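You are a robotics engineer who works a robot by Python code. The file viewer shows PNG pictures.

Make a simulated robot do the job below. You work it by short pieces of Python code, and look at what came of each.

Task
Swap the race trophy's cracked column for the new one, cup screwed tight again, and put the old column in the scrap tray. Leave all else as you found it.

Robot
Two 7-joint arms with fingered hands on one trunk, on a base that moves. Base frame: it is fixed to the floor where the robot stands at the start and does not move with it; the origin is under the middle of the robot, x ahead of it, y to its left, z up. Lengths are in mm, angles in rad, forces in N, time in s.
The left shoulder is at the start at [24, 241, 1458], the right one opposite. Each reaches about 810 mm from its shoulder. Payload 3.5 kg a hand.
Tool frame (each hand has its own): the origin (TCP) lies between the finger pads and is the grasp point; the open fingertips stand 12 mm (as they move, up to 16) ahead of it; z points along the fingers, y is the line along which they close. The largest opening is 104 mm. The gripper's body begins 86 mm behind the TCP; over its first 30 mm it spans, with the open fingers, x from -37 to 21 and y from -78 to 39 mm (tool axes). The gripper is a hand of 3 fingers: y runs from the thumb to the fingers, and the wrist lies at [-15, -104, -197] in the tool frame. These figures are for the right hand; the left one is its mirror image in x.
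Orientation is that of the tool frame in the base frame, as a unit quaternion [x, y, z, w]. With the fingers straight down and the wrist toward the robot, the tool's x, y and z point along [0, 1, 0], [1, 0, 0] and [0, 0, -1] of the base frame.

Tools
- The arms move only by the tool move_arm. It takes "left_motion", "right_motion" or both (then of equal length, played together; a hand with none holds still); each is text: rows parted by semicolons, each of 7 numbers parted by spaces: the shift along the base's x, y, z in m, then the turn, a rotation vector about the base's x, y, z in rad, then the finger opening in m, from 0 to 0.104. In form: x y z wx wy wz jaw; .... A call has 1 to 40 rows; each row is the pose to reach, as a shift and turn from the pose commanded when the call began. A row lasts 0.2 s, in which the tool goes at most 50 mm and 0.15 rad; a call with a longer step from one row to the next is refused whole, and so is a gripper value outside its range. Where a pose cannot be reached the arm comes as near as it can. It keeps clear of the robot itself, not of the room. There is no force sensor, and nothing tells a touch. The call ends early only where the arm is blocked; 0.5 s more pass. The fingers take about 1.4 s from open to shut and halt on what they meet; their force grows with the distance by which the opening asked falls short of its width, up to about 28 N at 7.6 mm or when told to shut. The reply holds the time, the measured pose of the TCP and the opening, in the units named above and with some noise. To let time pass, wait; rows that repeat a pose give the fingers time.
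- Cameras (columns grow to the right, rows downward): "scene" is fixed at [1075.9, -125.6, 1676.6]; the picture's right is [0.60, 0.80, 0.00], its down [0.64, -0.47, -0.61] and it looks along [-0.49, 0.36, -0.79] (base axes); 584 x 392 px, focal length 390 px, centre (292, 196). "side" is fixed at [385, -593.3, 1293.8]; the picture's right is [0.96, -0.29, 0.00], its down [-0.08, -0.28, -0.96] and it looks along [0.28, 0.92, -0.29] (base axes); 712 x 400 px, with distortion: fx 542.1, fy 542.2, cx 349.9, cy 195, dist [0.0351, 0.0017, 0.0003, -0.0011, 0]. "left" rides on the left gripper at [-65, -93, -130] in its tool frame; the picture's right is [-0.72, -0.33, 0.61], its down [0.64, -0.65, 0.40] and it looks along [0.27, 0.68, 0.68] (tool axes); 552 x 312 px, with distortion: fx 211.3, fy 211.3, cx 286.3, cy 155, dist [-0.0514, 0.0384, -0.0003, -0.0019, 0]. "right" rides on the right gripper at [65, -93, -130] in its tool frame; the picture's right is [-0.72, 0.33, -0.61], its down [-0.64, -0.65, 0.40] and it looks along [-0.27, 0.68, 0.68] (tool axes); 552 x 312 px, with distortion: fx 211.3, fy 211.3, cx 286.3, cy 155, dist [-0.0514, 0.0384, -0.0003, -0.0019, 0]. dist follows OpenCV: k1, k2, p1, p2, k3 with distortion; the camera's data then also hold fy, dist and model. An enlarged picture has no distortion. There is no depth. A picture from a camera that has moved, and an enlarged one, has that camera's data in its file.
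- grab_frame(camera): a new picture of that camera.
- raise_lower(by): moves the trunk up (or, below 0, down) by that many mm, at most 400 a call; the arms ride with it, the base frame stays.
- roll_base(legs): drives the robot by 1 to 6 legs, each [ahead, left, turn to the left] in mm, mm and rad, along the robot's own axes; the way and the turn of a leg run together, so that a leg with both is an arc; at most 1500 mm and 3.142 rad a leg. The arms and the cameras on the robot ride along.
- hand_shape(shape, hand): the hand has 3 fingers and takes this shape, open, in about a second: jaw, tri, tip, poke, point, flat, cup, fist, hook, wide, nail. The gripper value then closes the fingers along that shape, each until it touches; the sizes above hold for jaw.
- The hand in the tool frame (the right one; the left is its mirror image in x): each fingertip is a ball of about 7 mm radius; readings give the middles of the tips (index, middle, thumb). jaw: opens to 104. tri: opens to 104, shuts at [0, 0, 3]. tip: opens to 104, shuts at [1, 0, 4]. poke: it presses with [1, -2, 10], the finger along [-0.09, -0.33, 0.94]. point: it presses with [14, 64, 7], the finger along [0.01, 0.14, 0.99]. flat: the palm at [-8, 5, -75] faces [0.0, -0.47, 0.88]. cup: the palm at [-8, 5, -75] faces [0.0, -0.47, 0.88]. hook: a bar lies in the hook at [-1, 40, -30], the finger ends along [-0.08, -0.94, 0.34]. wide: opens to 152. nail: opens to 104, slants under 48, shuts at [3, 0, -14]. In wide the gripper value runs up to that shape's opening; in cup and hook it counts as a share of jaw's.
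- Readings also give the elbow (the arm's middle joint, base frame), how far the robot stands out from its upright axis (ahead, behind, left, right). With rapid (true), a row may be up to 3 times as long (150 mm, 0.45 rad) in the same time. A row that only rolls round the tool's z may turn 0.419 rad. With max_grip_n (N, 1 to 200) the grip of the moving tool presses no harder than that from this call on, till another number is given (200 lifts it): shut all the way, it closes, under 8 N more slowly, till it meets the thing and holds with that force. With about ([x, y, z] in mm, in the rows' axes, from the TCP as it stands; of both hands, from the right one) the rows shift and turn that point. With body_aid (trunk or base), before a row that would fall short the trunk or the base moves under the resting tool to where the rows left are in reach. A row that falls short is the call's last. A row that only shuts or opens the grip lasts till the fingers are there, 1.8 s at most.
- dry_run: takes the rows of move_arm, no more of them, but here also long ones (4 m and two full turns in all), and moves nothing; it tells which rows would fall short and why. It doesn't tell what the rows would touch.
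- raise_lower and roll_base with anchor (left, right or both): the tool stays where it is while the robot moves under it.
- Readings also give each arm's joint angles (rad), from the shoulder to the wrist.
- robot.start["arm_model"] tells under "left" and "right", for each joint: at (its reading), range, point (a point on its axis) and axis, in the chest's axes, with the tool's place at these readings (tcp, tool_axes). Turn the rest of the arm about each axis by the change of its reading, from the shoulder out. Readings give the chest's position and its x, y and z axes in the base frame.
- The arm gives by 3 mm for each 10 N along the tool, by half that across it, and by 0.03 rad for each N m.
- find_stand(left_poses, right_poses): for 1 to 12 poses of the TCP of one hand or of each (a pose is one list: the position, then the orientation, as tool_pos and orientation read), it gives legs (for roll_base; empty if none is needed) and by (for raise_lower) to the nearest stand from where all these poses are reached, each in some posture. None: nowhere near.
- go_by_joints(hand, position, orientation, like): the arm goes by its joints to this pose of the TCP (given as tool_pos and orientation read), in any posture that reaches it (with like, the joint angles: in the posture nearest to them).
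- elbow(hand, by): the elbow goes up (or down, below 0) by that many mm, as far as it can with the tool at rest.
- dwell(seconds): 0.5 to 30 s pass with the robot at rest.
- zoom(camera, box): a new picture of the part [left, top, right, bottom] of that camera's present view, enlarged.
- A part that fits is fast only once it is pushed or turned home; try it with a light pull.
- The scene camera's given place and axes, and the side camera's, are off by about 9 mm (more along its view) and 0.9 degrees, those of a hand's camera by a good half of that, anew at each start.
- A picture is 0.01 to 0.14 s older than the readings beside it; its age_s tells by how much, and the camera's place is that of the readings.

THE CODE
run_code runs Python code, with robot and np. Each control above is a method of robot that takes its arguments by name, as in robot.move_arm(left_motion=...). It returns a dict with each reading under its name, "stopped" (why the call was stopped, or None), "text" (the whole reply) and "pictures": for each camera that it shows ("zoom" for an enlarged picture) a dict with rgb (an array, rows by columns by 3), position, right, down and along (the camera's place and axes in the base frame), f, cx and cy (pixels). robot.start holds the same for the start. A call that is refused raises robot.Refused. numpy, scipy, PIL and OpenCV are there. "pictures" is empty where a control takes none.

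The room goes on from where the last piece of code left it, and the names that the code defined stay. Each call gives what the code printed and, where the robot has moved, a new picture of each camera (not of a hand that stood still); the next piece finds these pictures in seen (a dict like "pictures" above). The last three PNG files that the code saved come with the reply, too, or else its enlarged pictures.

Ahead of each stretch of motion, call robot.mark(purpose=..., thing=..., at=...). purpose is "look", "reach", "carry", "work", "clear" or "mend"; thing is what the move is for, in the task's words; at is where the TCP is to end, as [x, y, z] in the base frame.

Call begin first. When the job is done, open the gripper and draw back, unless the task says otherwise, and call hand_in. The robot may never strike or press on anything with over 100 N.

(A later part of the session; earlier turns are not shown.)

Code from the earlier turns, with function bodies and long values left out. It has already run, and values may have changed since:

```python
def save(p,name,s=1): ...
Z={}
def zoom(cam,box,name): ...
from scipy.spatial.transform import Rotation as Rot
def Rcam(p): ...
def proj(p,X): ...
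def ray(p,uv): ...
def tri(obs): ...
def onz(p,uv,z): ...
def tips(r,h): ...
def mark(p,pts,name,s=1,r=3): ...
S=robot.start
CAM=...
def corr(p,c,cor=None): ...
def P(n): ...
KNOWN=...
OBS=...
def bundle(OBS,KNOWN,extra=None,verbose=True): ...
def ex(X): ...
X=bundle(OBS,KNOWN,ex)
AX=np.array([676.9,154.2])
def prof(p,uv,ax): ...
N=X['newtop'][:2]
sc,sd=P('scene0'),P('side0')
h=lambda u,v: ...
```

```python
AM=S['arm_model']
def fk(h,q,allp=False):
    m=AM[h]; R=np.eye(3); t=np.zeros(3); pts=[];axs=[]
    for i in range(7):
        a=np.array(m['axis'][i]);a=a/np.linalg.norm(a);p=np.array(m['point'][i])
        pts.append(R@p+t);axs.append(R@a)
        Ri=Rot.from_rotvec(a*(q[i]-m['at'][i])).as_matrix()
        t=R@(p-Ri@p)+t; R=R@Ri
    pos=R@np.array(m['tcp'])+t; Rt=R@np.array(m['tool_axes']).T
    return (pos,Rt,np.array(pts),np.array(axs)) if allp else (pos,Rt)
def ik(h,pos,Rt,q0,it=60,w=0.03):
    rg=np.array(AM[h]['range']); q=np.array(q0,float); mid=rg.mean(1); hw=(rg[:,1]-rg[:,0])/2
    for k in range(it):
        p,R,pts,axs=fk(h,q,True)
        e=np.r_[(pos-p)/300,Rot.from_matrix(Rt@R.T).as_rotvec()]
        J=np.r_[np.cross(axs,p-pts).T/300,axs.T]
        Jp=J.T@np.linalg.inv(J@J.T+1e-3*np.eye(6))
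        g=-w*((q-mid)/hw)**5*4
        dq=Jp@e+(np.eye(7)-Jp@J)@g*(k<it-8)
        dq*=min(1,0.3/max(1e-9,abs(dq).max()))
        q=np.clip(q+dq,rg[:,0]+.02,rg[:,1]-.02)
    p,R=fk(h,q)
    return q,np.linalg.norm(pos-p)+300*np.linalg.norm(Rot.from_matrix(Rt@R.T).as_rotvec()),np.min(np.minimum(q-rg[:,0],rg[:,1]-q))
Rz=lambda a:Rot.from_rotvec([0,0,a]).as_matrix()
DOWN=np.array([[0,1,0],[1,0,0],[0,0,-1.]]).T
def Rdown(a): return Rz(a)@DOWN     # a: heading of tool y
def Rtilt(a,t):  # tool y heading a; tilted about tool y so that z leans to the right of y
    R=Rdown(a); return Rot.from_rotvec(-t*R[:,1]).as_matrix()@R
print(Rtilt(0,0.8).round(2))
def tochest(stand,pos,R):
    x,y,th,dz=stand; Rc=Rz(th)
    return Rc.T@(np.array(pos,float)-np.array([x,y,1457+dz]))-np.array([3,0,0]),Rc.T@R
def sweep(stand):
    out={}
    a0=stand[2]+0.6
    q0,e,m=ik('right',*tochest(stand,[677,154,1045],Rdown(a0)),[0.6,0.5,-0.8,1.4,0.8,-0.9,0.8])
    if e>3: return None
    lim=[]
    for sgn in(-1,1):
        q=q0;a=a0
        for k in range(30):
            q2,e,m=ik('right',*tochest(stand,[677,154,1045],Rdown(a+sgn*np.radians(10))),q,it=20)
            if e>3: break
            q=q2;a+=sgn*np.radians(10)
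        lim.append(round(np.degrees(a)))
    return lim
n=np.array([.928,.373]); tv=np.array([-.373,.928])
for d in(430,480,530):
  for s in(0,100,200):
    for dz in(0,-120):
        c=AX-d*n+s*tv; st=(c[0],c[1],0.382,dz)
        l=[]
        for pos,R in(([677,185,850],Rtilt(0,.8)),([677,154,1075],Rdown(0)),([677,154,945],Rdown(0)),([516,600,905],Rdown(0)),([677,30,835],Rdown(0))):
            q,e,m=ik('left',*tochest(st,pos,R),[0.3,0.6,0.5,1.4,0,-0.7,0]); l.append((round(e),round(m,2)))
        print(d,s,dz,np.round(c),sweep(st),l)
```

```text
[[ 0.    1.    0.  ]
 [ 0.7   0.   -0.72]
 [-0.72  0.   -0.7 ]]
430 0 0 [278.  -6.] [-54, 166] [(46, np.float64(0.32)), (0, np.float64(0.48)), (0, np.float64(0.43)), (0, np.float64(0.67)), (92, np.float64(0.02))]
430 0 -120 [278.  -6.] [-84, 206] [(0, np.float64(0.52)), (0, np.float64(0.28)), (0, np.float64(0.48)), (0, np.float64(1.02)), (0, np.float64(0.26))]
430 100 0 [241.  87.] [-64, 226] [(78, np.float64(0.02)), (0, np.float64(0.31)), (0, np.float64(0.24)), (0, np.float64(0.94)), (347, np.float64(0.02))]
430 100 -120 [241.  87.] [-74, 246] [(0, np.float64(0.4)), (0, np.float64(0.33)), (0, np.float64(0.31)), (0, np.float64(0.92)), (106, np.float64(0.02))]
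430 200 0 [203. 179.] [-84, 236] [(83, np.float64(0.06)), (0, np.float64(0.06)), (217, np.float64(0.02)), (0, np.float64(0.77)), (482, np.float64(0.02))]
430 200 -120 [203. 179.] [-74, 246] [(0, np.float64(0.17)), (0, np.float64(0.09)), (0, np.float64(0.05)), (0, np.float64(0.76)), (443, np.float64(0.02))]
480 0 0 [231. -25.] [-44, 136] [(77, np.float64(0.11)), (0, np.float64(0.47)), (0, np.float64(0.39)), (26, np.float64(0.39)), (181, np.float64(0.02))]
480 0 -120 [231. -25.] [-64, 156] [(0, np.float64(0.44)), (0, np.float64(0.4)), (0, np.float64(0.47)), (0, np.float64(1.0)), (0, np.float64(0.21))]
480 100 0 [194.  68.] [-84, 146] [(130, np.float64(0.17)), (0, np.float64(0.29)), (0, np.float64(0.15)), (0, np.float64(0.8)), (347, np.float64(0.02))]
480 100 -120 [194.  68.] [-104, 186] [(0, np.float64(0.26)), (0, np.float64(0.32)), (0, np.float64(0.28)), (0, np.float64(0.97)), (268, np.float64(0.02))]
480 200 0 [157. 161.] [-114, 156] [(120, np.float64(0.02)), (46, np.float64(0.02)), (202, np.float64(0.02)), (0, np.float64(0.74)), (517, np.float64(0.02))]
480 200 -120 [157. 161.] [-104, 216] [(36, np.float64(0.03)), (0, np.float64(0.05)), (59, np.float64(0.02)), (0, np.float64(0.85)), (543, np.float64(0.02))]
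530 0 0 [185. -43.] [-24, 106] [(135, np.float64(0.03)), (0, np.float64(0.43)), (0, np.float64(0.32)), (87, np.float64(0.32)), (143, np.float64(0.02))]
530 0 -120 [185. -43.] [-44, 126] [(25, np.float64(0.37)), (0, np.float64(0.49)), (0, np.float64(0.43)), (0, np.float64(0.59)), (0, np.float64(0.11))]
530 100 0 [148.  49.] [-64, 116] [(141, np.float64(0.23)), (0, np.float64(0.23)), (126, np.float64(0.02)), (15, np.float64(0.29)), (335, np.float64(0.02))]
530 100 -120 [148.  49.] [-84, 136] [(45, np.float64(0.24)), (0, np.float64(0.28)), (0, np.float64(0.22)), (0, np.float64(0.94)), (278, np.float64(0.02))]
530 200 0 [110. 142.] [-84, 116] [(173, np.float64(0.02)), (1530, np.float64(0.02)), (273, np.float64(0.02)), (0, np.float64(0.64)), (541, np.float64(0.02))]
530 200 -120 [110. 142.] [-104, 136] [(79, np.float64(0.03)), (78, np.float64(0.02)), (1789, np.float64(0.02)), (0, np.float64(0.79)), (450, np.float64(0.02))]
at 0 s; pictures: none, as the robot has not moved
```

```python
def RR(r,h): return Rot.from_quat(r[h+'_orientation']).as_matrix()
def rows_txt(p0,R0,poses):
    return '; '.join(' '.join('%.5f'%v for v in list((np.array(p)-p0)/1000)+list(Rot.from_matrix(R@R0.T).as_rotvec())+[g/1000]) for p,R,g in poses)
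def emu(st,h,poses):
    out=[]
    for p,R in poses:
        a,b=tochest(st,p,R); out.append((a+np.array([3.6,0,1457]),b,100))
    r=robot.dry_run(**{h+'_motion':rows_txt(np.array(S[h+'_tool_pos']),RR(S,h),out)})
    return r['text']
c=AX-460*n+40*tv; st=(c[0],c[1],0.382,-130); print(st,sweep(st))
print(emu(st,'right',[([677,154,1100],Rdown(0))]+[([677,154,1045],Rdown(np.radians(a))) for a in (0,-20,-40,-60,-80,-60,-40,-20,0,20,40,60,80,100,120,140,160,180,200)]))
print(emu(st,'left',[([677,270,940],Rtilt(0,.8)),([677,185,850],Rtilt(0,.8)),([677,270,940],Rtilt(0,.8)),([677,154,1030],Rdown(0)),([677,154,945],Rdown(0)),([677,154,1075],Rdown(0)),([597,400,930],Rdown(0)),([516,600,905],Rdown(0)),([640,30,900],Rdown(0)),([640,30,835],Rdown(0))]))
```

```text
(np.float64(235.1), np.float64(19.73999999999998), 0.382, -130) [-94, 186]
right hand would fall short: row 20 (row 20: the arm is stretched; short by 1.0 mm and 0.105 rad; the last pose is in reach with the trunk moved by -50.0 mm; with body_aid the robot looks for a place from which the rows are in reach)
right fingertips at the last pose, as now bent (base frame): [[403.0, -45.0, 1172.0], [403.0, -28.0, 1171.0], [520.0, -43.0, 1173.0]]
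left hand would fall short: row 4, 5, 6, 7 (row 4: the arm would meet the other arm; short by 54.0 mm and 0.279 rad; another posture of the arm reaches the last pose; with body_aid the robot looks for a place from which the rows are in reach)
left fingertips at the last pose, as now bent (base frame): [[432.0, -168.0, 962.0], [439.0, -153.0, 961.0], [325.0, -119.0, 963.0]]
at 0 s; pictures: scene, side
```

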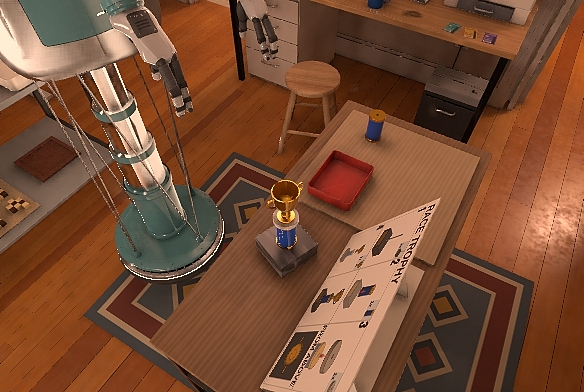

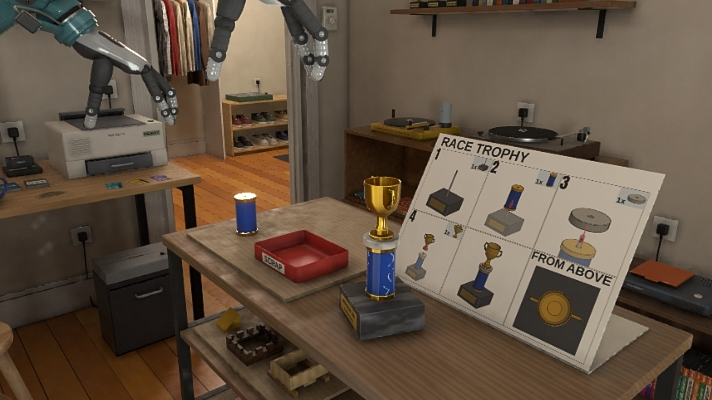

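```python
def show(r,hs=('left','right')):
    print('t',r['t'],'stopped',r['stopped'])
    for h in hs:
        R=RR(r,h)
        print(h,r[h+'_tool_pos'],'yhead %.2f'%np.degrees(np.arctan2(R[1,1],R[0,1])),'z',np.round(R[:,2],3),'w',r[h+'_grip_width'],r[h+'_fingertips'],'q',r[h+'_joint angles'],'elb',r[h+'_elbow'])
robot.mark(purpose='reach',thing='race trophy',at=[665,245,1120])
r=robot.roll_base(legs=[[234,-18,0.38]]); show(r); print(r['robot x, y, heading'])
if not r['stopped']:
    r=robot.raise_lower(by=-120); print(r['text'])
```

```text
t 2.4 stopped None
left [406.3, 443.9, 1147.9] yhead 21.51 z [ 0.  0. -1.] w 103.5 [[-5.6, 58.1, 2.4], [11.2, 58.0, 4.2], [-0.3, -58.9, 2.4]] q [-0.344, 0.719, 0.223, 2.492, 0.567, -1.445, 0.442] elb [44.2, 428.8, 1238.1]
right [669.3, 242.0, 1241.2] yhead 21.44 z [-0.002  0.001 -1.   ] w 103.5 [[5.1, 58.5, 3.5], [-11.6, 58.9, 3.8], [0.3, -59.0, 2.3]] q [1.545, 0.12, -1.592, 1.595, 0.888, -1.494, 1.51] elb [626.6, -85.1, 1444.4]
[234.5, 27.8, 0.372]
t: 4.4
left_tool_pos: [406.9, 446.4, 1023.1]
left_orientation: [0.562, 0.827, -0.003, -0.004]
left_grip_width: 103.5
left_shape: jaw
left_fingertips: [[-5.6, 58.1, 2.4], [11.2, 58.0, 4.2], [-0.3, -58.9, 2.4]]
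left_joint angles: [-0.365, 0.74, 0.241, 2.515, 0.569, -1.426, 0.461]
left_elbow: [47.0, 435.5, 1125.6]
right_tool_pos: [669.6, 242.6, 1121.2]
right_orientation: [0.563, 0.826, 0.0, 0.0]
right_grip_width: 103.5
right_shape: jaw
right_fingertips: [[5.1, 58.5, 3.5], [-11.6, 58.9, 3.8], [0.3, -59.0, 2.3]]
right_joint angles: [1.161, 0.033, -1.115, 1.648, 0.447, -1.813, 1.18]
right_elbow: [605.8, -68.0, 1215.8]
trunk travel left (down, up): [-432.0, 322.0]
robot x, y, heading: [234.7, 27.9, 0.372]
stands out: [562.0, 240.0, 525.0, 305.0]
chest position: [247.5, 32.5, 1338.4]
chest axes: [[0.9296, 0.3657, -0.0459], [-0.3661, 0.9306, 0.0001], [0.0428, 0.0167, 0.9989]]
at 4 s; pictures: scene, right, left, side
```

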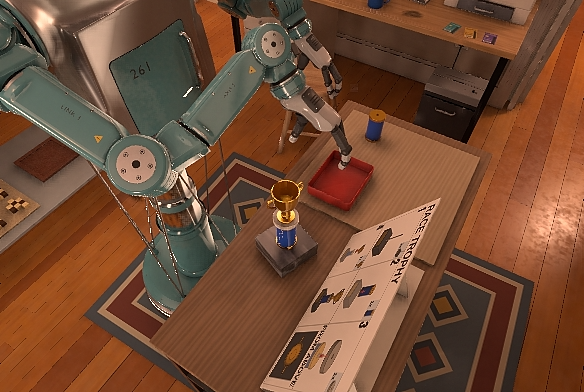

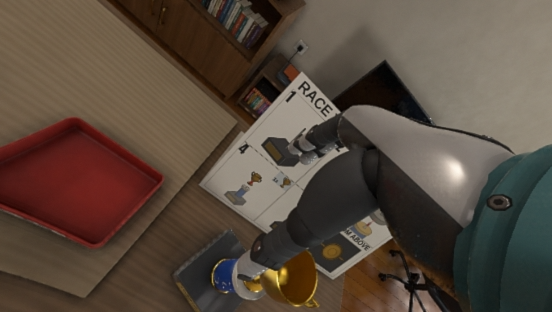

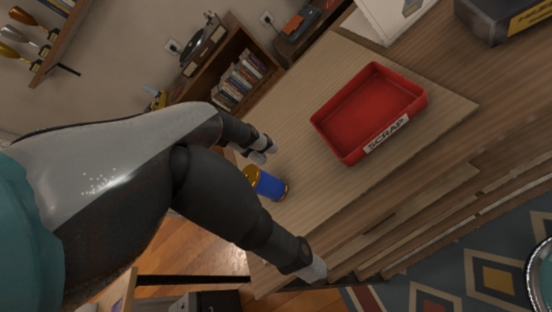

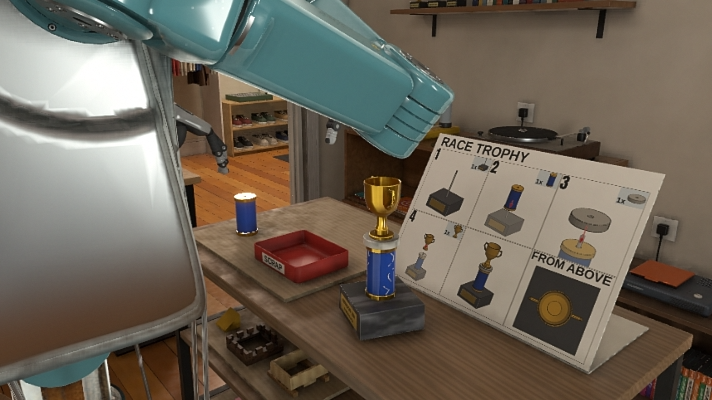

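```python
def zm(cam,box,name):
    r=robot.zoom(camera=cam,box=[int(round(b)) for b in box]); p=r['pictures']['zoom']; Z[name]=p; CAM[name]=cam; save(p,name+'.png'); return p
zm('right',[165,215,335,312],'d1')
zm('left',[225,150,315,212],'d2')
zm('left',[300,0,552,175],'d3')
for nme,pts in(('d1',['tmm','tmp','tpp','rim']),('d2',['newtop']),('d3',['tmp','bmp','tpp'])): print(nme,proj(P(nme),[X[k] for k in pts]).round(1).tolist())
```

```text
d1 [[169.8, 395.3], [39.7, 203.7], [213.8, 53.5], [437.1, 203.0]]
d2 [[173.2, 125.5]]
d3 [[419.5, 47.4], [415.9, 92.6], [350.4, -12.9]]
at 4 s; pictures: d1.png, d2.png, d3.png
```

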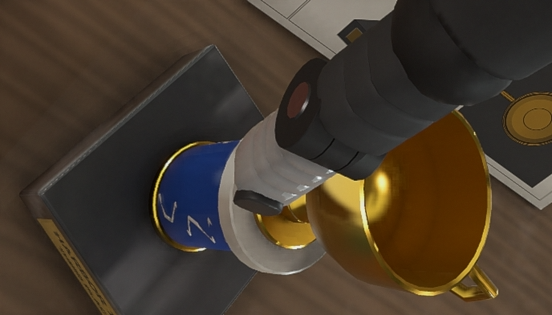

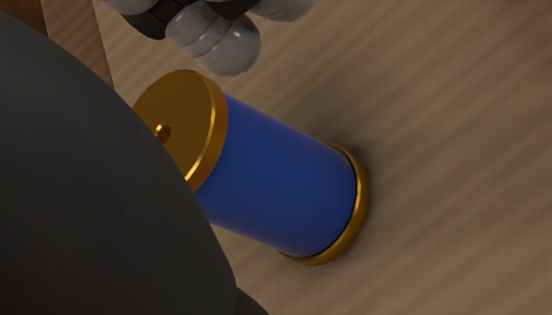

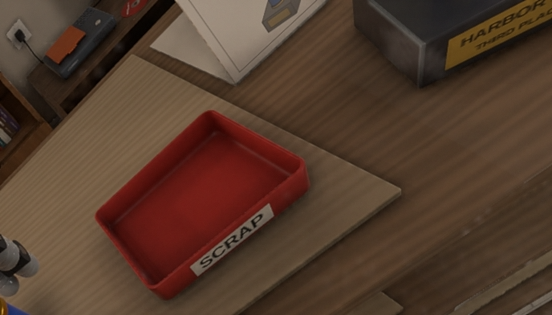

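```python
OBS['tmp']+=[('d1',(41,195)),('d3',(424,42))]
OBS['tpp']+=[('d1',(215,45))]
OBS['bmp']+=[('d1',(22,193)),('d3',(419,86))]
OBS['newtop']+=[('d2',(162,131))]
OBS['mat2']=[('trophy',(141,291)),('d3',(402,189))]
OBS['rim']+=[('d1',(428,197))]
X=bundle(OBS,KNOWN,ex)
```

```text
side [ 1.   7.1 -3.8] [ 0.22 -0.54 -0.03]
scene [-2.  -1.2 -2.9] [ 0.08 -0.22  0.15]
left [ 2.3  1.8 -1.2] [-0.38 -0.15  0.18]
right [ 3.8 -2.2 -8.6] [ 0.16  0.36 -0.02]
tmm [624.7 100.7 871.1] [[0.1, -0.0], [0.4, -0.4], [-0.0, -1.3], [0.6, -0.7]]
tmp [623.3 208.3 871.1] [[1.4, 0.3], [2.0, -0.8], [0.4, 1.6], [0.6, 0.4], [-0.7, 0.4]]
tpm [732.4 102.1 871.1] [[0.0, 0.1], [-0.7, 1.2], [-0.7, -2.3], [-0.6, -1.5]]
tpp [730.6 209.9 871.1] [[3.3, -0.2], [-0.2, -0.4], [0.4, -0.1], [-1.3, 1.6], [-1.3, 3.2]]
bmm [624.7 100.8 827.3] [[-1.6, 0.3], [0.7, 0.0], [0.7, 0.3], [0.4, -1.8]]
bpm [732.5 102.1 826.6] [[-0.7, 0.1], [-0.5, -0.2]]
bmp [623.7 208.3 826.1] [[0.4, -1.7], [-0.1, -0.8], [1.0, 1.1], [-1.4, 2.7], [0.4, 2.2]]
rim [ 677.2  154.9 1063.9] [[-0.4, 0.7], [0.3, -0.1], [-0.6, 2.3], [-1.1, -2.8], [0.7, -2.0]]
newtop [516.5 603.2 923.7] [[-0.3, -0.3], [0.7, 0.3], [0.3, -0.0]]
mat1 [382.3 647.4 831.2] [[-0.1, -0.1], [0.0, 0.1]]
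mat2 [537.7 257.  830.6] [[-0.0, 0.0], [-0.0, -0.0]]
[[-1.3, -3.4], [1.7, -0.7], [-0.2, 2.0], [1.0, 2.1], [1.1, 0.9], [-0.2, -0.9], [-0.7, 0.3], [-2.0, 0.6], [0.6, -0.2], [-2.6, -1.0]]
at 4 s; pictures: none, as the robot has not moved
```

```python
from scipy.interpolate import PchipInterpolator
from scipy.spatial.transform import Slerp
AX=np.array([677.6,155.2])
robot.mark(purpose='reach',thing='trophy base',at=[677.6,172,853])
r=robot.hand_shape(shape='wide',hand='left'); show(r)
LAST=r
CMD={h:[np.array(r[h+'_tool_pos']),RR(r,h),(152 if h=='left' else 104)] for h in('left','right')}
def plan(h,wps,n=None,step=35,astep=0.11,ease=True):
    # wps: list of (pos,R,grip); a smooth path through them from the commanded pose
    W=[tuple(CMD[h])]+[(np.array(p,float),R,g) for p,R,g in wps]
    d=[max(np.linalg.norm(b[0]-a[0])/step,np.linalg.norm(Rot.from_matrix(b[1]@a[1].T).as_rotvec())/astep,abs(b[2]-a[2])/25,1e-3) for a,b in zip(W,W[1:])]
    s=np.r_[0,np.cumsum(d)]
    if n is None: n=max(1,int(np.ceil(s[-1]*(1.1 if ease else 1)-1e-6)))
    u=np.arange(1,n+1)/n
    if ease: u=0.65*u+0.35*(3*u*u-2*u**3)
    u=np.clip(u*s[-1],0,s[-1])
    Pp=PchipInterpolator(s,np.array([w[0] for w in W]))(u)
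    Rs=Slerp(s,Rot.from_matrix([w[1] for w in W]))(u).as_matrix()
    G=np.interp(u,s,[w[2] for w in W])
    return list(zip(Pp,Rs,G))
def go(left=None,right=None,dry=False,quiet=False,**kw):
    global LAST
    m={h:v for h,v in(('left',left),('right',right)) if v}
    n=max(len(v) for v in m.values())
    m={h:v+[v[-1]]*(n-len(v)) for h,v in m.items()}
    a={h+'_motion':rows_txt(CMD[h][0],CMD[h][1],v) for h,v in m.items()}
    if dry:
        t=robot.dry_run(**a)['text']; print(n,'rows:',t); return
    r=robot.move_arm(**a,**kw); LAST=r
    for h,v in m.items(): CMD[h]=[np.array(v[-1][0]),v[-1][1],v[-1][2]]
    if not quiet:
        show(r,list(m))
        for h in m: print(h,'err',np.round(np.array(r[h+'_tool_pos'])-CMD[h][0],1),np.round(np.degrees(Rot.from_matrix(RR(r,h)@CMD[h][1].T).as_rotvec()),2))
    if r['stopped'] or 'short' in r['text']: print('!!',r['text'])
    return r
rad=np.radians
RB=Rtilt(0.014,0.8)
HB=np.array([677.4,172,853.])
L=plan('left',[([590,350,1000],Rtilt(0.15,0.45),152),(HB-RB[:,2]*75,RB,152)],n=13)
Rr=plan('right',[([AX[0],AX[1],1090],Rdown(rad(-20)),104)],n=13)
go(L,Rr,dry=True)
```

```text
t 5.3 stopped None
left [406.7, 446.8, 1023.8] yhead 21.60 z [-0.013 -0.001 -1.   ] w 149.8 [[-6.5, 81.2, -13.1], [10.8, 80.7, -10.8], [-1.9, -82.9, -13.8]] q [-0.365, 0.74, 0.241, 2.513, 0.569, -1.426, 0.461] elb [47.0, 435.5, 1125.6]
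right [670.0, 242.2, 1121.7] yhead 21.44 z [ 0.  0. -1.] w 103.5 [[5.1, 58.5, 3.5], [-11.6, 58.9, 3.8], [0.3, -59.0, 2.3]] q [1.161, 0.033, -1.117, 1.648, 0.447, -1.812, 1.182] elb [605.8, -68.0, 1215.8]
13 rows: every row is in reach
left fingertips at the last pose, as now bent (base frame): [[758.0, 231.0, 918.0], [758.0, 242.0, 905.0], [594.0, 233.0, 916.0]]
right fingertips at the last pose, as now bent (base frame): [[734.0, 141.0, 1086.0], [729.0, 125.0, 1085.0], [622.0, 175.0, 1087.0]]
at 5 s; pictures: scene, left, side
```

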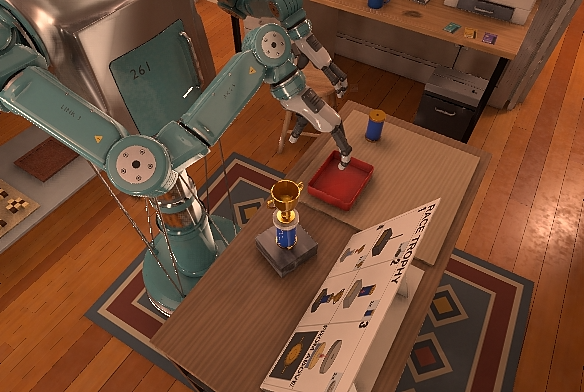

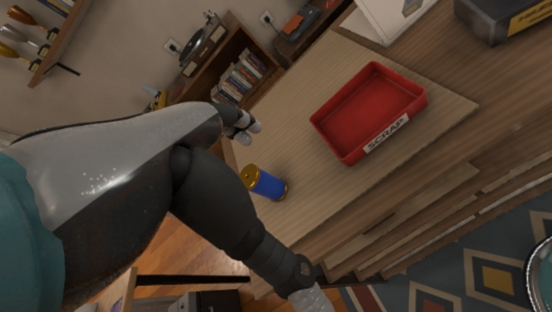

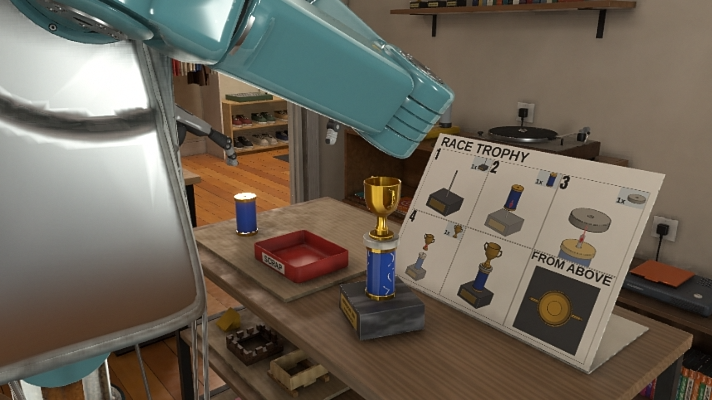

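```python
L=plan('left',[([590,350,1000],Rtilt(0.15,0.45),146),(HB-RB[:,2]*70,RB,140)],n=13)
r=go(L,Rr)
```

```text
t 8.5 stopped None
left [678.7, 219.7, 901.5] yhead 0.72 z [ 0.01  -0.719 -0.695] w 141.0 [[-6.1, 75.1, -8.7], [11.5, 77.0, -8.5], [0.2, -76.4, -9.5]] q [0.463, 0.183, -0.471, 1.18, 1.196, -0.88, -0.086] elb [298.9, 356.9, 1077.4]
right [677.4, 156.4, 1090.9] yhead -20.11 z [-0.001 -0.006 -1.   ] w 103.5 [[5.1, 58.5, 3.5], [-11.6, 58.9, 3.8], [0.3, -59.0, 2.3]] q [1.405, 0.162, -1.501, 1.698, 0.824, -2.014, 2.107] elb [636.8, -93.3, 1275.5]
left err [ 2.  -2.5 -0.3] [-0.11 -0.05 -0.08]
right err [-0.2  1.2  0.9] [-0.32  0.06 -0.11]
at 8 s; pictures: scene, right, left, side
```

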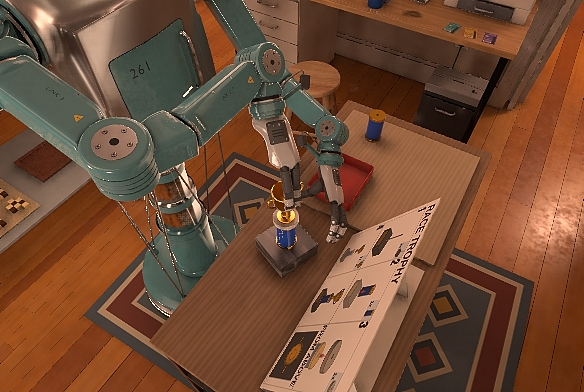

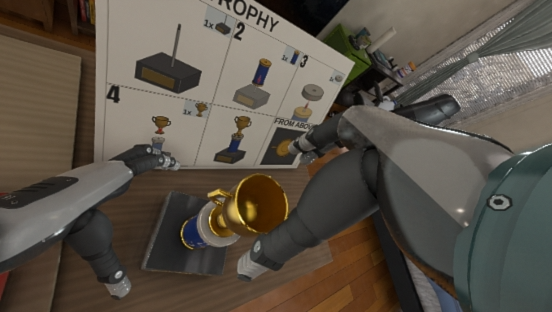

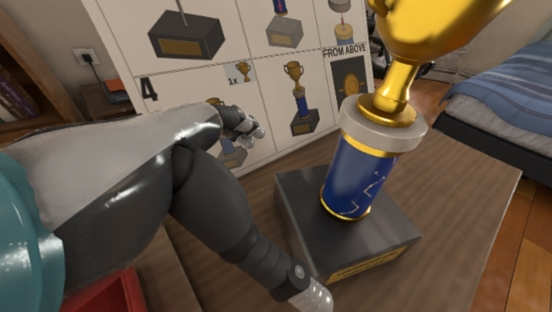

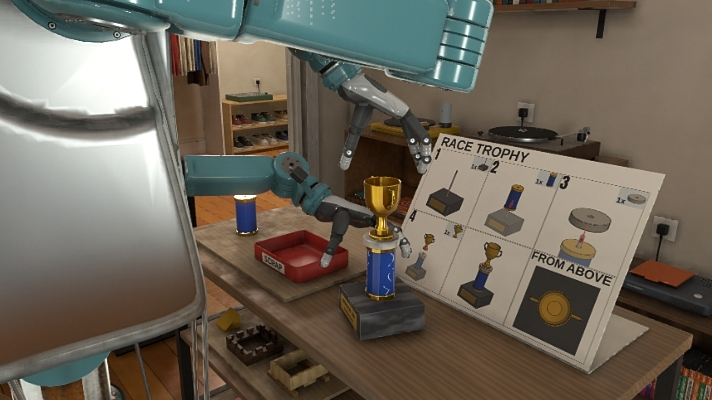

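```python
zm('right',[130,165,320,280],'e1')
zm('left',[265,85,445,295],'e2')
zm('side',[325,120,445,235],'e3')
for nme,pts in(('e1',['tmm','tmp','tpp','rim']),('e2',['tmm','tmp','tpp','tpm'])): print(nme,proj(P(nme),[X[k] for k in pts]).round(1).tolist())
print(proj(P('e3'),tips(LAST,'right')))
r=robot.grab_frame(camera='side'); print(r['text'])
```

```text
e1 [[266.7, 302.5], [54.4, 284.7], [131.7, 74.1], [379.3, 107.9]]
e2 [[377.4, 225.7], [218.5, 283.4], [156.0, 131.7], [277.9, 108.9]]
[[478.50502836 159.19860903]
 [482.51653015 168.87068777]
 [214.20393121 156.03568807]]
taken
at 8 s; pictures: e1.png, e2.png, e3.png
```

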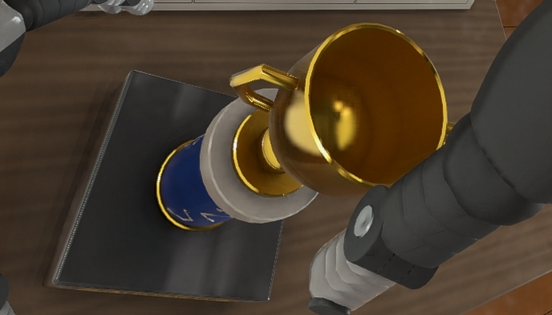

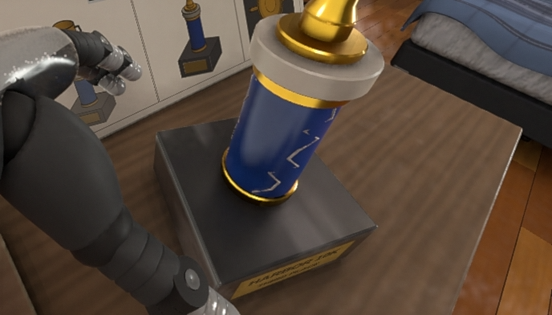

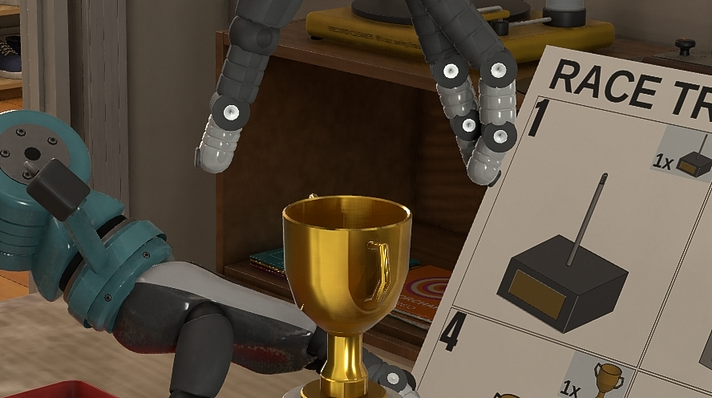

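```python
OBS['tmm']+=[('e1',(268,301)),('e2',(377,226))]
OBS['tmp']+=[('e1',(55,283)),('e2',(219,284))]
OBS['tpp']+=[('e1',(133,70)),('e2',(157,132))]
OBS['rim']+=[('e1',(376,105))]
tp=tips(LAST,'right'); KNOWN+=[('e3',(214,157),tp[2],2),('e3',(483,169),tp[1],2)]
X=bundle(OBS,KNOWN,ex)
print((X['tmm']+X['tpp']+X['tmp']+X['tpm'])/4)
CMD['left'][0]=CMD['left'][0]+np.array([1.7,-2.2,0])
AX=np.array([677.6,155.2])
def cupP(a,z,off=1.0):   # TCP such that the cup's axis lies at tool x=-off
    R=Rdown(rad(a)); return np.r_[AX,z]+R[:,0]*off,R
L=plan('left',[(HB+[0.4,0,0],RB,136)],n=5)
Rr=plan('right',[(*cupP(-8,1050),100)],n=5)
go(L,Rr,dry=True)
```

```text
side [ 0.6  7.6 -4.1] [ 0.18 -0.58 -0.  ]
scene [-1.9 -0.8 -3.1] [ 0.07 -0.2   0.1 ]
left [ 2.7  0.6 -1.9] [-0.33 -0.12  0.16]
right [ 5.  -1.  -8.5] [ 0.13  0.41 -0.15]
tmm [624.8 100.  871.6] [[0.2, -0.1], [0.3, -0.4], [0.2, -1.6], [0.5, -0.7], [-0.8, 0.1], [0.3, 0.0]]
tmp [623.4 207.6 871.6] [[1.3, 0.3], [2.1, -0.9], [0.4, 1.6], [0.7, 0.1], [-0.5, 0.7], [-0.1, 0.3], [0.0, -0.3]]
tpm [732.5 101.5 871.5] [[0.1, 0.1], [-0.7, 1.1], [-0.7, -2.6], [-0.7, -1.5]]
tpp [731.1 209.1 871.6] [[4.2, -0.1], [-0.1, -0.0], [0.8, -0.4], [-1.4, 1.3], [-0.5, 2.4], [-0.5, 2.4], [-0.5, -0.2]]
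bmm [624.8 100.1 827.7] [[-1.6, 0.3], [0.6, 0.1], [0.9, 0.1], [0.3, -1.9]]
bpm [732.6 101.5 827. ] [[-0.8, 0.1], [-0.5, -0.3]]
bmp [623.8 207.6 826.5] [[0.3, -1.6], [0.1, -0.8], [0.9, 1.0], [-1.3, 2.6], [0.5, 2.5]]
rim [ 677.4  154.4 1064.1] [[-0.1, 0.9], [0.1, -0.2], [-1.4, 1.5], [-1.3, -2.2], [-0.1, -4.1], [2.1, -0.2]]
newtop [517.  602.5 924.2] [[-0.2, -0.3], [0.7, 0.1], [0.4, 0.0]]
mat1 [382.9 646.5 831.7] [[-0.0, -0.0], [0.0, 0.1]]
mat2 [538.1 256.3 831.2] [[0.0, -0.0], [0.0, 0.0]]
[[-0.9, -3.6], [1.8, -0.6], [-0.7, 1.9], [0.5, 2.3], [1.3, 1.0], [0.1, -1.0], [-0.4, 0.3], [-2.1, 0.7], [0.6, -0.2], [-2.6, -1.1], [-0.2, -0.7], [-1.0, 0.2]]
[677.94581    154.55829753 871.56923885]
5 rows: every row is in reach
left fingertips at the last pose, as now bent (base frame): [[753.0, 177.0, 863.0], [754.0, 188.0, 850.0], [600.0, 179.0, 859.0]]
right fingertips at the last pose, as now bent (base frame): [[736.0, 154.0, 1046.0], [734.0, 137.0, 1045.0], [619.0, 164.0, 1047.0]]
at 8 s; pictures: scene, side
```

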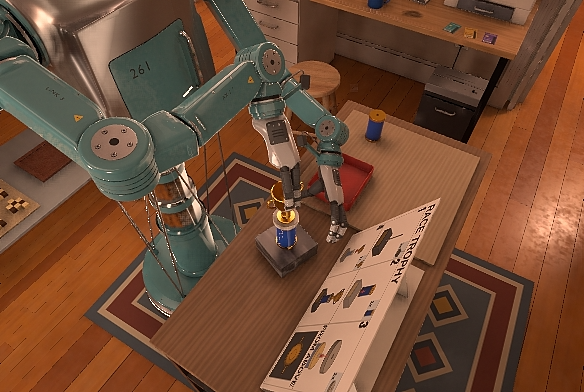

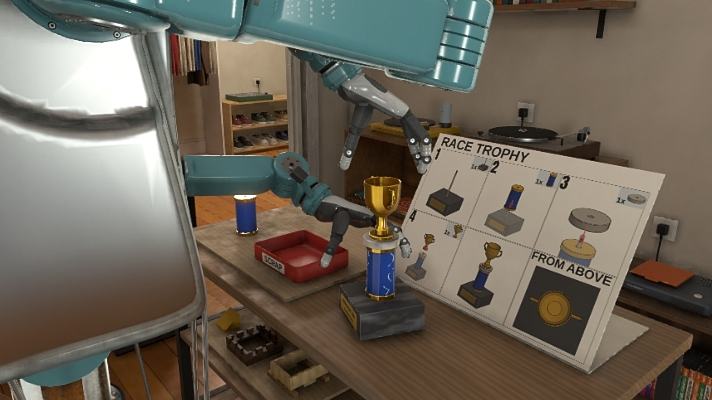

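```python
AX=np.array([677.7,154.7])
HB=np.array([677.6,172,853.])
L=plan('left',[(HB,RB,132)],n=5)
Rr=plan('right',[(*cupP(-8,1053),96)],n=5)
L+=[(HB,RB,92)]; 
r=go(L,Rr)
zm('side',[325,165,445,350],'f1'); zm('scene',[235,165,345,285],'f2')
for nme,pts in(('f1',['tmm','tmp','tpm']),('f2',['tmm','tpp','tpm'])): print(nme,proj(P(nme),[X[k] for k in pts]).round(1).tolist())
print(tips(r,'left'))
```

```text
t 10.6 stopped None
left [675.3, 172.4, 853.2] yhead 0.69 z [ 0.008 -0.718 -0.696] w 128.8 [[-6.2, 66.6, -2.9], [11.4, 69.6, -3.8], [-0.9, -71.3, -4.8]] q [0.442, 0.07, -0.501, 1.012, 1.196, -0.761, -0.209] elb [300.9, 318.5, 1067.2]
right [676.9, 156.3, 1052.7] yhead -8.35 z [-0.003  0.    -1.   ] w 93.7 [[6.0, 56.1, 2.7], [-11.5, 55.6, 3.7], [0.4, -56.6, 1.9]] q [1.435, 0.225, -1.66, 1.761, 0.803, -1.785, 2.037] elb [643.0, -112.1, 1282.3]
left err [-2.3  0.4  0.2] [-0.04  0.03 -0.11]
right err [-0.9  0.6 -0.3] [ 0.01  0.16 -0.35]
f1 [[302.9, 322.5], [257.7, 257.6], [440.6, 299.7]]
f2 [[178.7, 235.5], [383.4, 259.8], [265.0, 340.4]]
[[741.92537243 170.96959034 859.63612276]
 [744.76335114 183.90431632 847.62742839]
 [603.97316935 174.35779642 857.2237125 ]]
at 11 s; pictures: scene, right, left, side, f1.png, f2.png
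```

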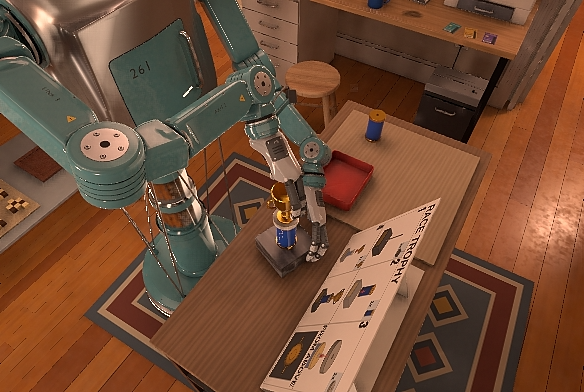

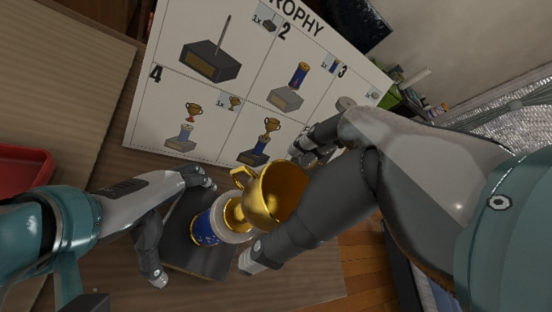

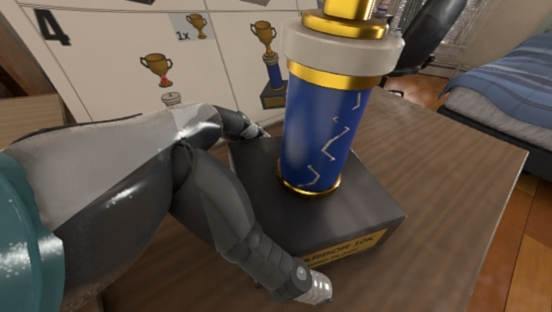

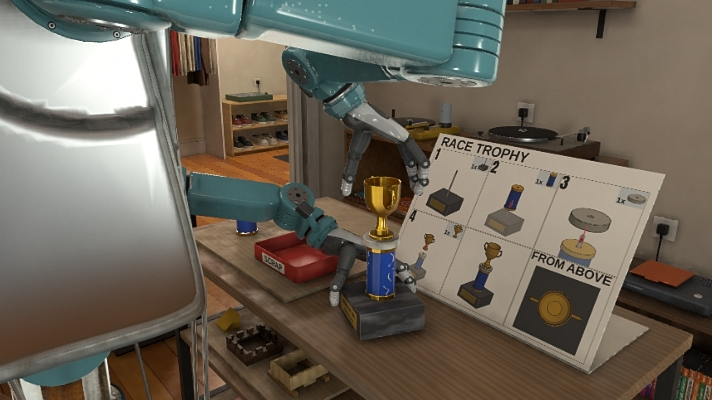

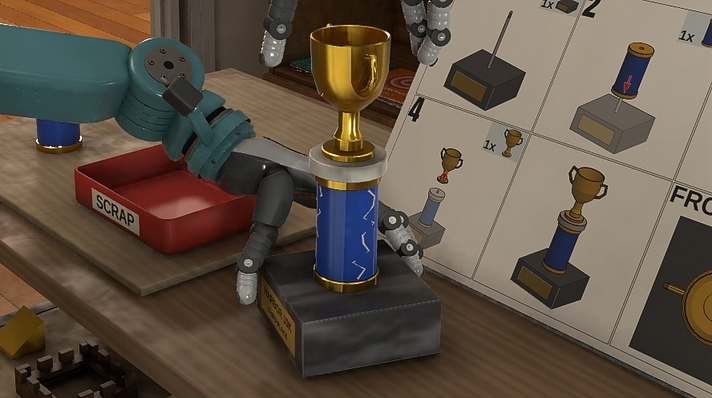

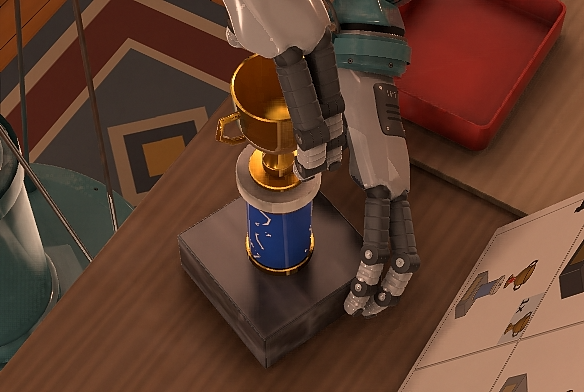

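```python
print(LAST['text'])
r=robot.grab_frame(camera='left'); print(r.keys()); print({k:v for k,v in r.items() if k!='pictures'})
zm('side',[320,240,430,330],'g1'); zm('scene',[285,225,345,275],'g2'); zm('left',[190,100,400,312],'g3')
```

```text
t: 10.6
left_tool_pos: [675.3, 172.4, 853.2]
left_orientation: [0.647, 0.655, -0.274, 0.277]
left_grip_width: 128.8
left_shape: wide
left_fingertips: [[-6.2, 66.6, -2.9], [11.4, 69.6, -3.8], [-0.9, -71.3, -4.8]]
left_joint angles: [0.442, 0.07, -0.501, 1.012, 1.196, -0.761, -0.209]
left_elbow: [300.9, 318.5, 1067.2]
right_tool_pos: [676.9, 156.3, 1052.7]
right_orientation: [0.757, 0.654, -0.001, -0.001]
right_grip_width: 93.7
right_shape: jaw
right_fingertips: [[6.0, 56.1, 2.7], [-11.5, 55.6, 3.7], [0.4, -56.6, 1.9]]
right_joint angles: [1.435, 0.225, -1.66, 1.761, 0.803, -1.785, 2.037]
right_elbow: [643.0, -112.1, 1282.3]
left joints allow a turn about the tool's z of: [0.524, -1.745]
right joints allow a turn about the tool's z of: [1.396, -4.189]
trunk travel left (down, up): [-432.0, 322.0]
robot x, y, heading: [234.7, 27.9, 0.372]
stands out: [562.0, 240.0, 317.0, 332.0]
chest position: [248.0, 32.9, 1339.2]
chest axes: [[0.9296, 0.3656, -0.0456], [-0.366, 0.9306, 0.0], [0.0424, 0.0167, 0.999]]
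dict_keys(['stopped', 'text', 'taken', 'pictures'])
{'stopped': None, 'text': 'taken', 'taken': ''}
at 11 s; pictures: g1.png, g2.png, g3.png
```

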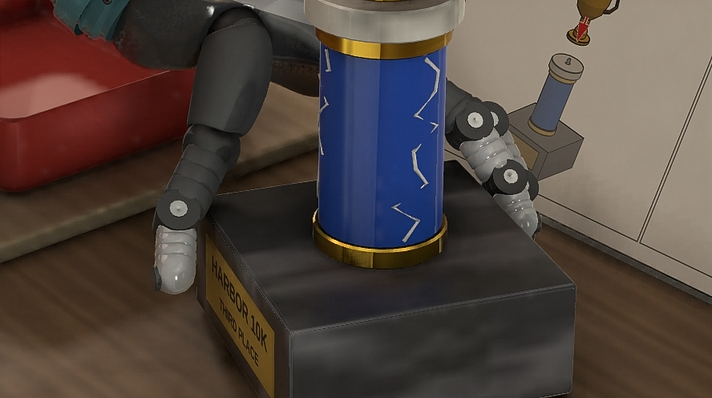

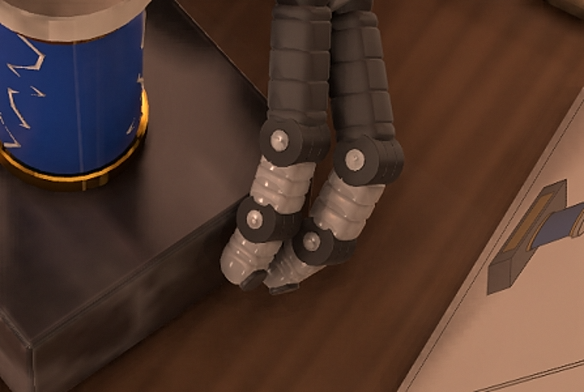

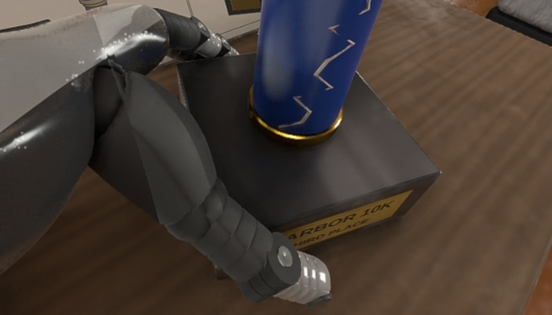

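```python
print(proj(P('g1'),[[604,174.4,857],[610,173,856],[617,171,854]]))
print(proj(P('g2'),[[742,171,859.6],[739,169,857],[744.8,184,847.6],[739,181,845]]))
print(proj(P('g2'),[X['tpm'],X['tpp']]), proj(P('g1'),[X['tmm'],X['tpm'],X['tmp']]))
zm('side',[320,240,430,330],'g1'); zm('scene',[285,225,345,275],'g2')
```

```text
[[173.66053994 278.75802681]
 [190.2006206  280.58309097]
 [209.75036885 285.16947278]]
[[237.6771599  263.530829  ]
 [226.0466358  264.09034729]
 [275.37631526 266.59702293]
 [255.58278049 262.33354666]]
[[ 31.27707907 346.31880733]
 [315.54567641 152.98008164]] [[291.08837639 331.26196014]
 [574.34795866 284.29948043]
 [197.97320787 197.80648242]]
at 11 s; pictures: g1.png, g2.png
```

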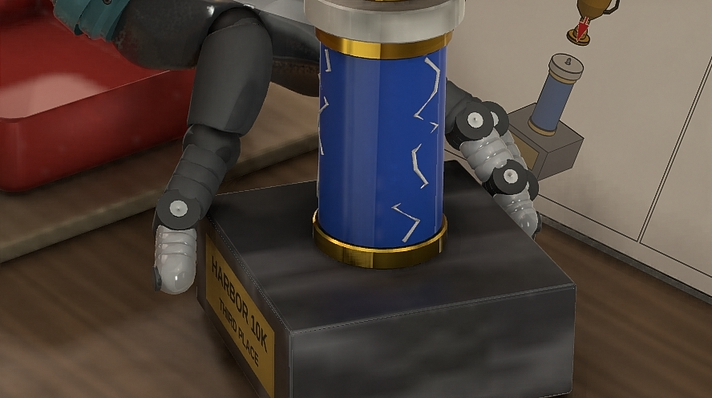

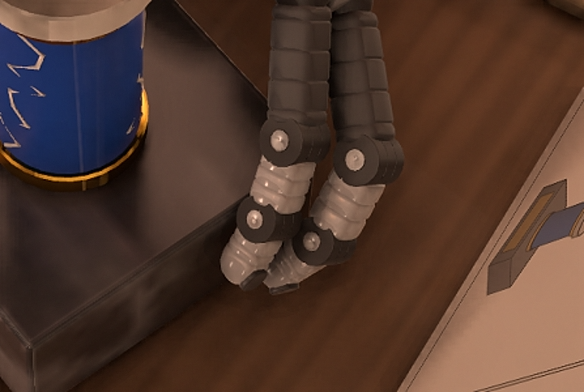

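```python
robot.mark(purpose='reach',thing='cup',at=[677.7,154.7,1053])
p,R,_=CMD['right']
r=go([(HB,RB,0)],[(p,R,0)])
print(tips(r,'left'),tips(r,'right'))
zm('side',[320,240,430,330],'g1'); zm('scene',[265,215,345,285],'g2'); zm('side',[335,150,435,250],'g3')
print(proj(P('g2'),[X['tpm'],X['tpp']]), proj(P('g1'),[X['tmm'],X['tpm'],X['tmp']]))
```

```text
t 13.1 stopped None
left [675.4, 175.6, 854.6] yhead 0.61 z [ 0.01  -0.72  -0.694] w 116.5 [[-6.0, 63.8, -1.2], [11.4, 62.3, 0.8], [-1.8, -60.4, 0.1]] q [0.44, 0.073, -0.497, 1.019, 1.199, -0.761, -0.211] elb [305.1, 323.5, 1068.3]
right [676.8, 156.8, 1052.7] yhead -8.28 z [-0.003 -0.003 -1.   ] w 45.0 [[5.3, 31.2, 3.7], [-10.9, 31.0, 4.6], [0.1, -32.6, 2.7]] q [1.435, 0.225, -1.66, 1.759, 0.803, -1.784, 2.035] elb [643.0, -112.1, 1282.3]
left err [-2.2  3.6  1.6] [-0.19 -0.19 -0.2 ]
right err [-1.   1.1 -0.3] [-0.15  0.17 -0.28]
[[739.21458877 172.97204301 859.95463376]
 [737.646555   183.59816009 846.0392859 ]
 [615.01374442 173.63975865 855.63324285]] [[ 708.42662381  157.54446028 1048.90231052]
 [ 705.89442946  141.53962548 1048.05186659]
 [ 644.54577486  161.58404333 1050.08506409]]
[[161.7531768  303.41255731]
 [364.80881895 165.30894873]] [[291.08837639 331.26196014]
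 [574.34795866 284.29948043]
 [197.97320787 197.80648242]]
at 13 s; pictures: scene, right, left, side, g1.png, g2.png, g3.png
```

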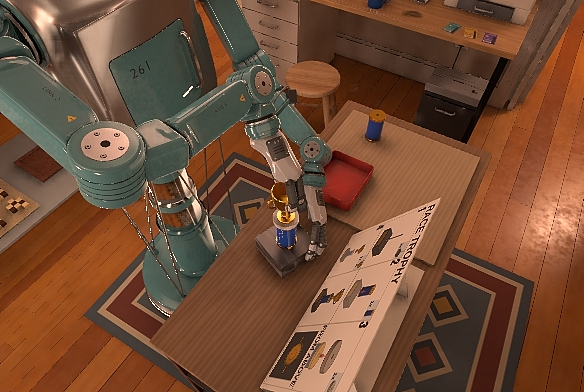

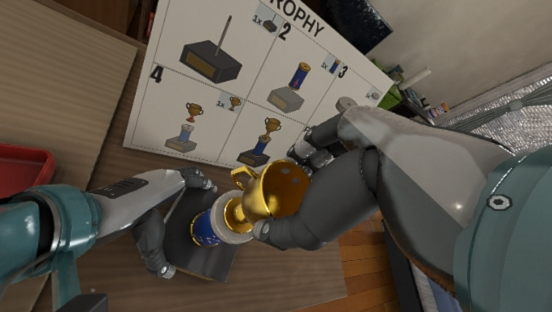

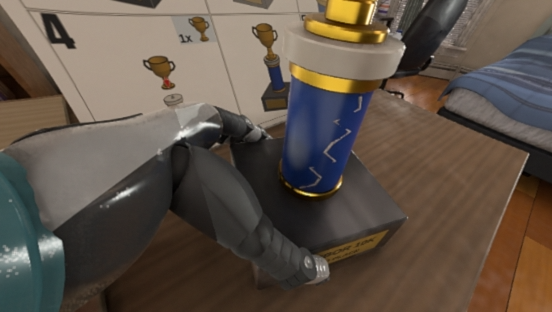

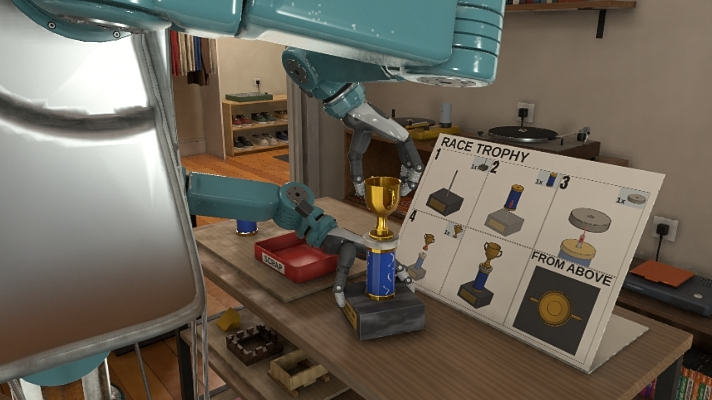

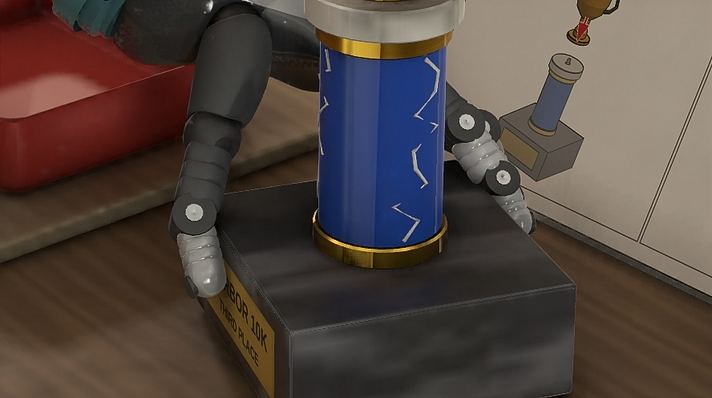

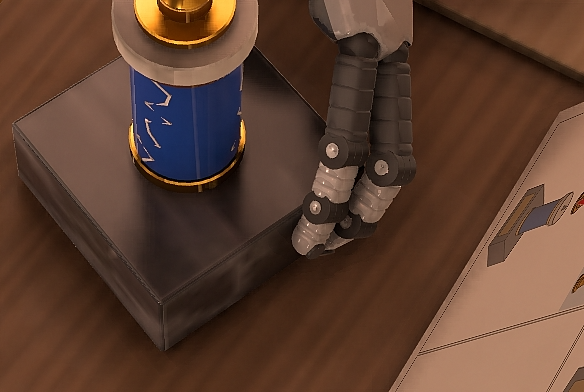

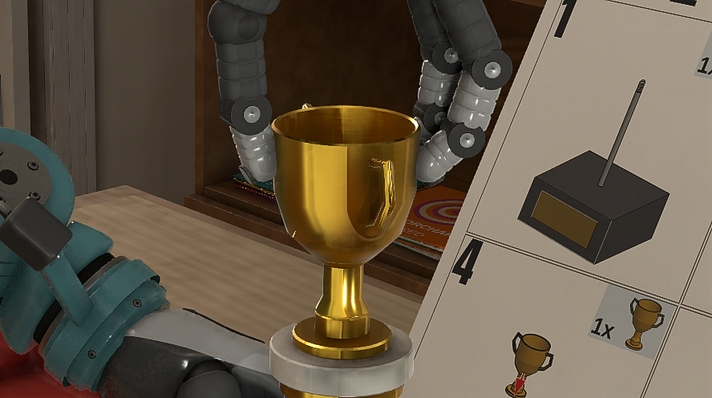

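```python
BIAS=np.array([-0.7,0.7,0])     # measured minus commanded, right hand
OFF=np.array([-1.9,0.3])         # the cup's axis in the tool frame
AXR=np.array([677.3,154.5])
def cupP(a,z):
    R=Rdown(rad(a)); return np.r_[AXR,z]-R[:,0]*OFF[0]-R[:,1]*OFF[1]-BIAS,R
print(cupP(-8,1053)[0],CMD['right'][0])
def turn(a0,a1,z0,z1,g,step=8.0,soft=True):
    n=int(np.ceil(abs(a1-a0)/step)); u=np.arange(1,n+1)/n
    if soft:
        w=np.ones(n+1); w[0]=w[-1]=0.5; u=np.cumsum(w)/w.sum()
    return [(*cupP(a0+(a1-a0)*k,z0+(z1-z0)*k),g) for k in u]
robot.mark(purpose='work',thing='cup',at=[677,155,1053])
r=go(None,turn(-8,52,1053,1053.5,0,step=7.5))
show(r,['left'])
zm('side',[350,170,416,250],'h1'); zm('side',[330,230,435,345],'h2');zm('scene',[255,175,320,240],'h3')
```

```text
[ 677.96734847  155.72326126 1053.        ] [ 677.8391731   155.69026807 1053.        ]
t 15.4 stopped None
right [677.5, 155.5, 1052.3] yhead 52.08 z [-0.002  0.001 -1.   ] w 44.5 [[5.3, 31.2, 3.7], [-11.6, 30.9, 3.6], [0.1, -32.6, 2.7]] q [1.538, 0.546, -1.768, 1.937, 0.841, -1.007, 1.103] elb [655.1, -209.6, 1309.9]
right err [ 1.2  0.8 -1.2] [0.04 0.11 0.08]
t 15.4 stopped None
left [675.8, 175.5, 854.7] yhead 0.87 z [ 0.011 -0.719 -0.695] w 117.8 [[-6.0, 61.6, -0.5], [10.4, 60.5, 1.1], [-1.9, -58.9, 0.1]] q [0.436, 0.077, -0.499, 1.035, 1.187, -0.763, -0.192] elb [302.6, 320.1, 1068.4]
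at 15 s; pictures: scene, right, side, h1.png, h2.png, h3.png
```

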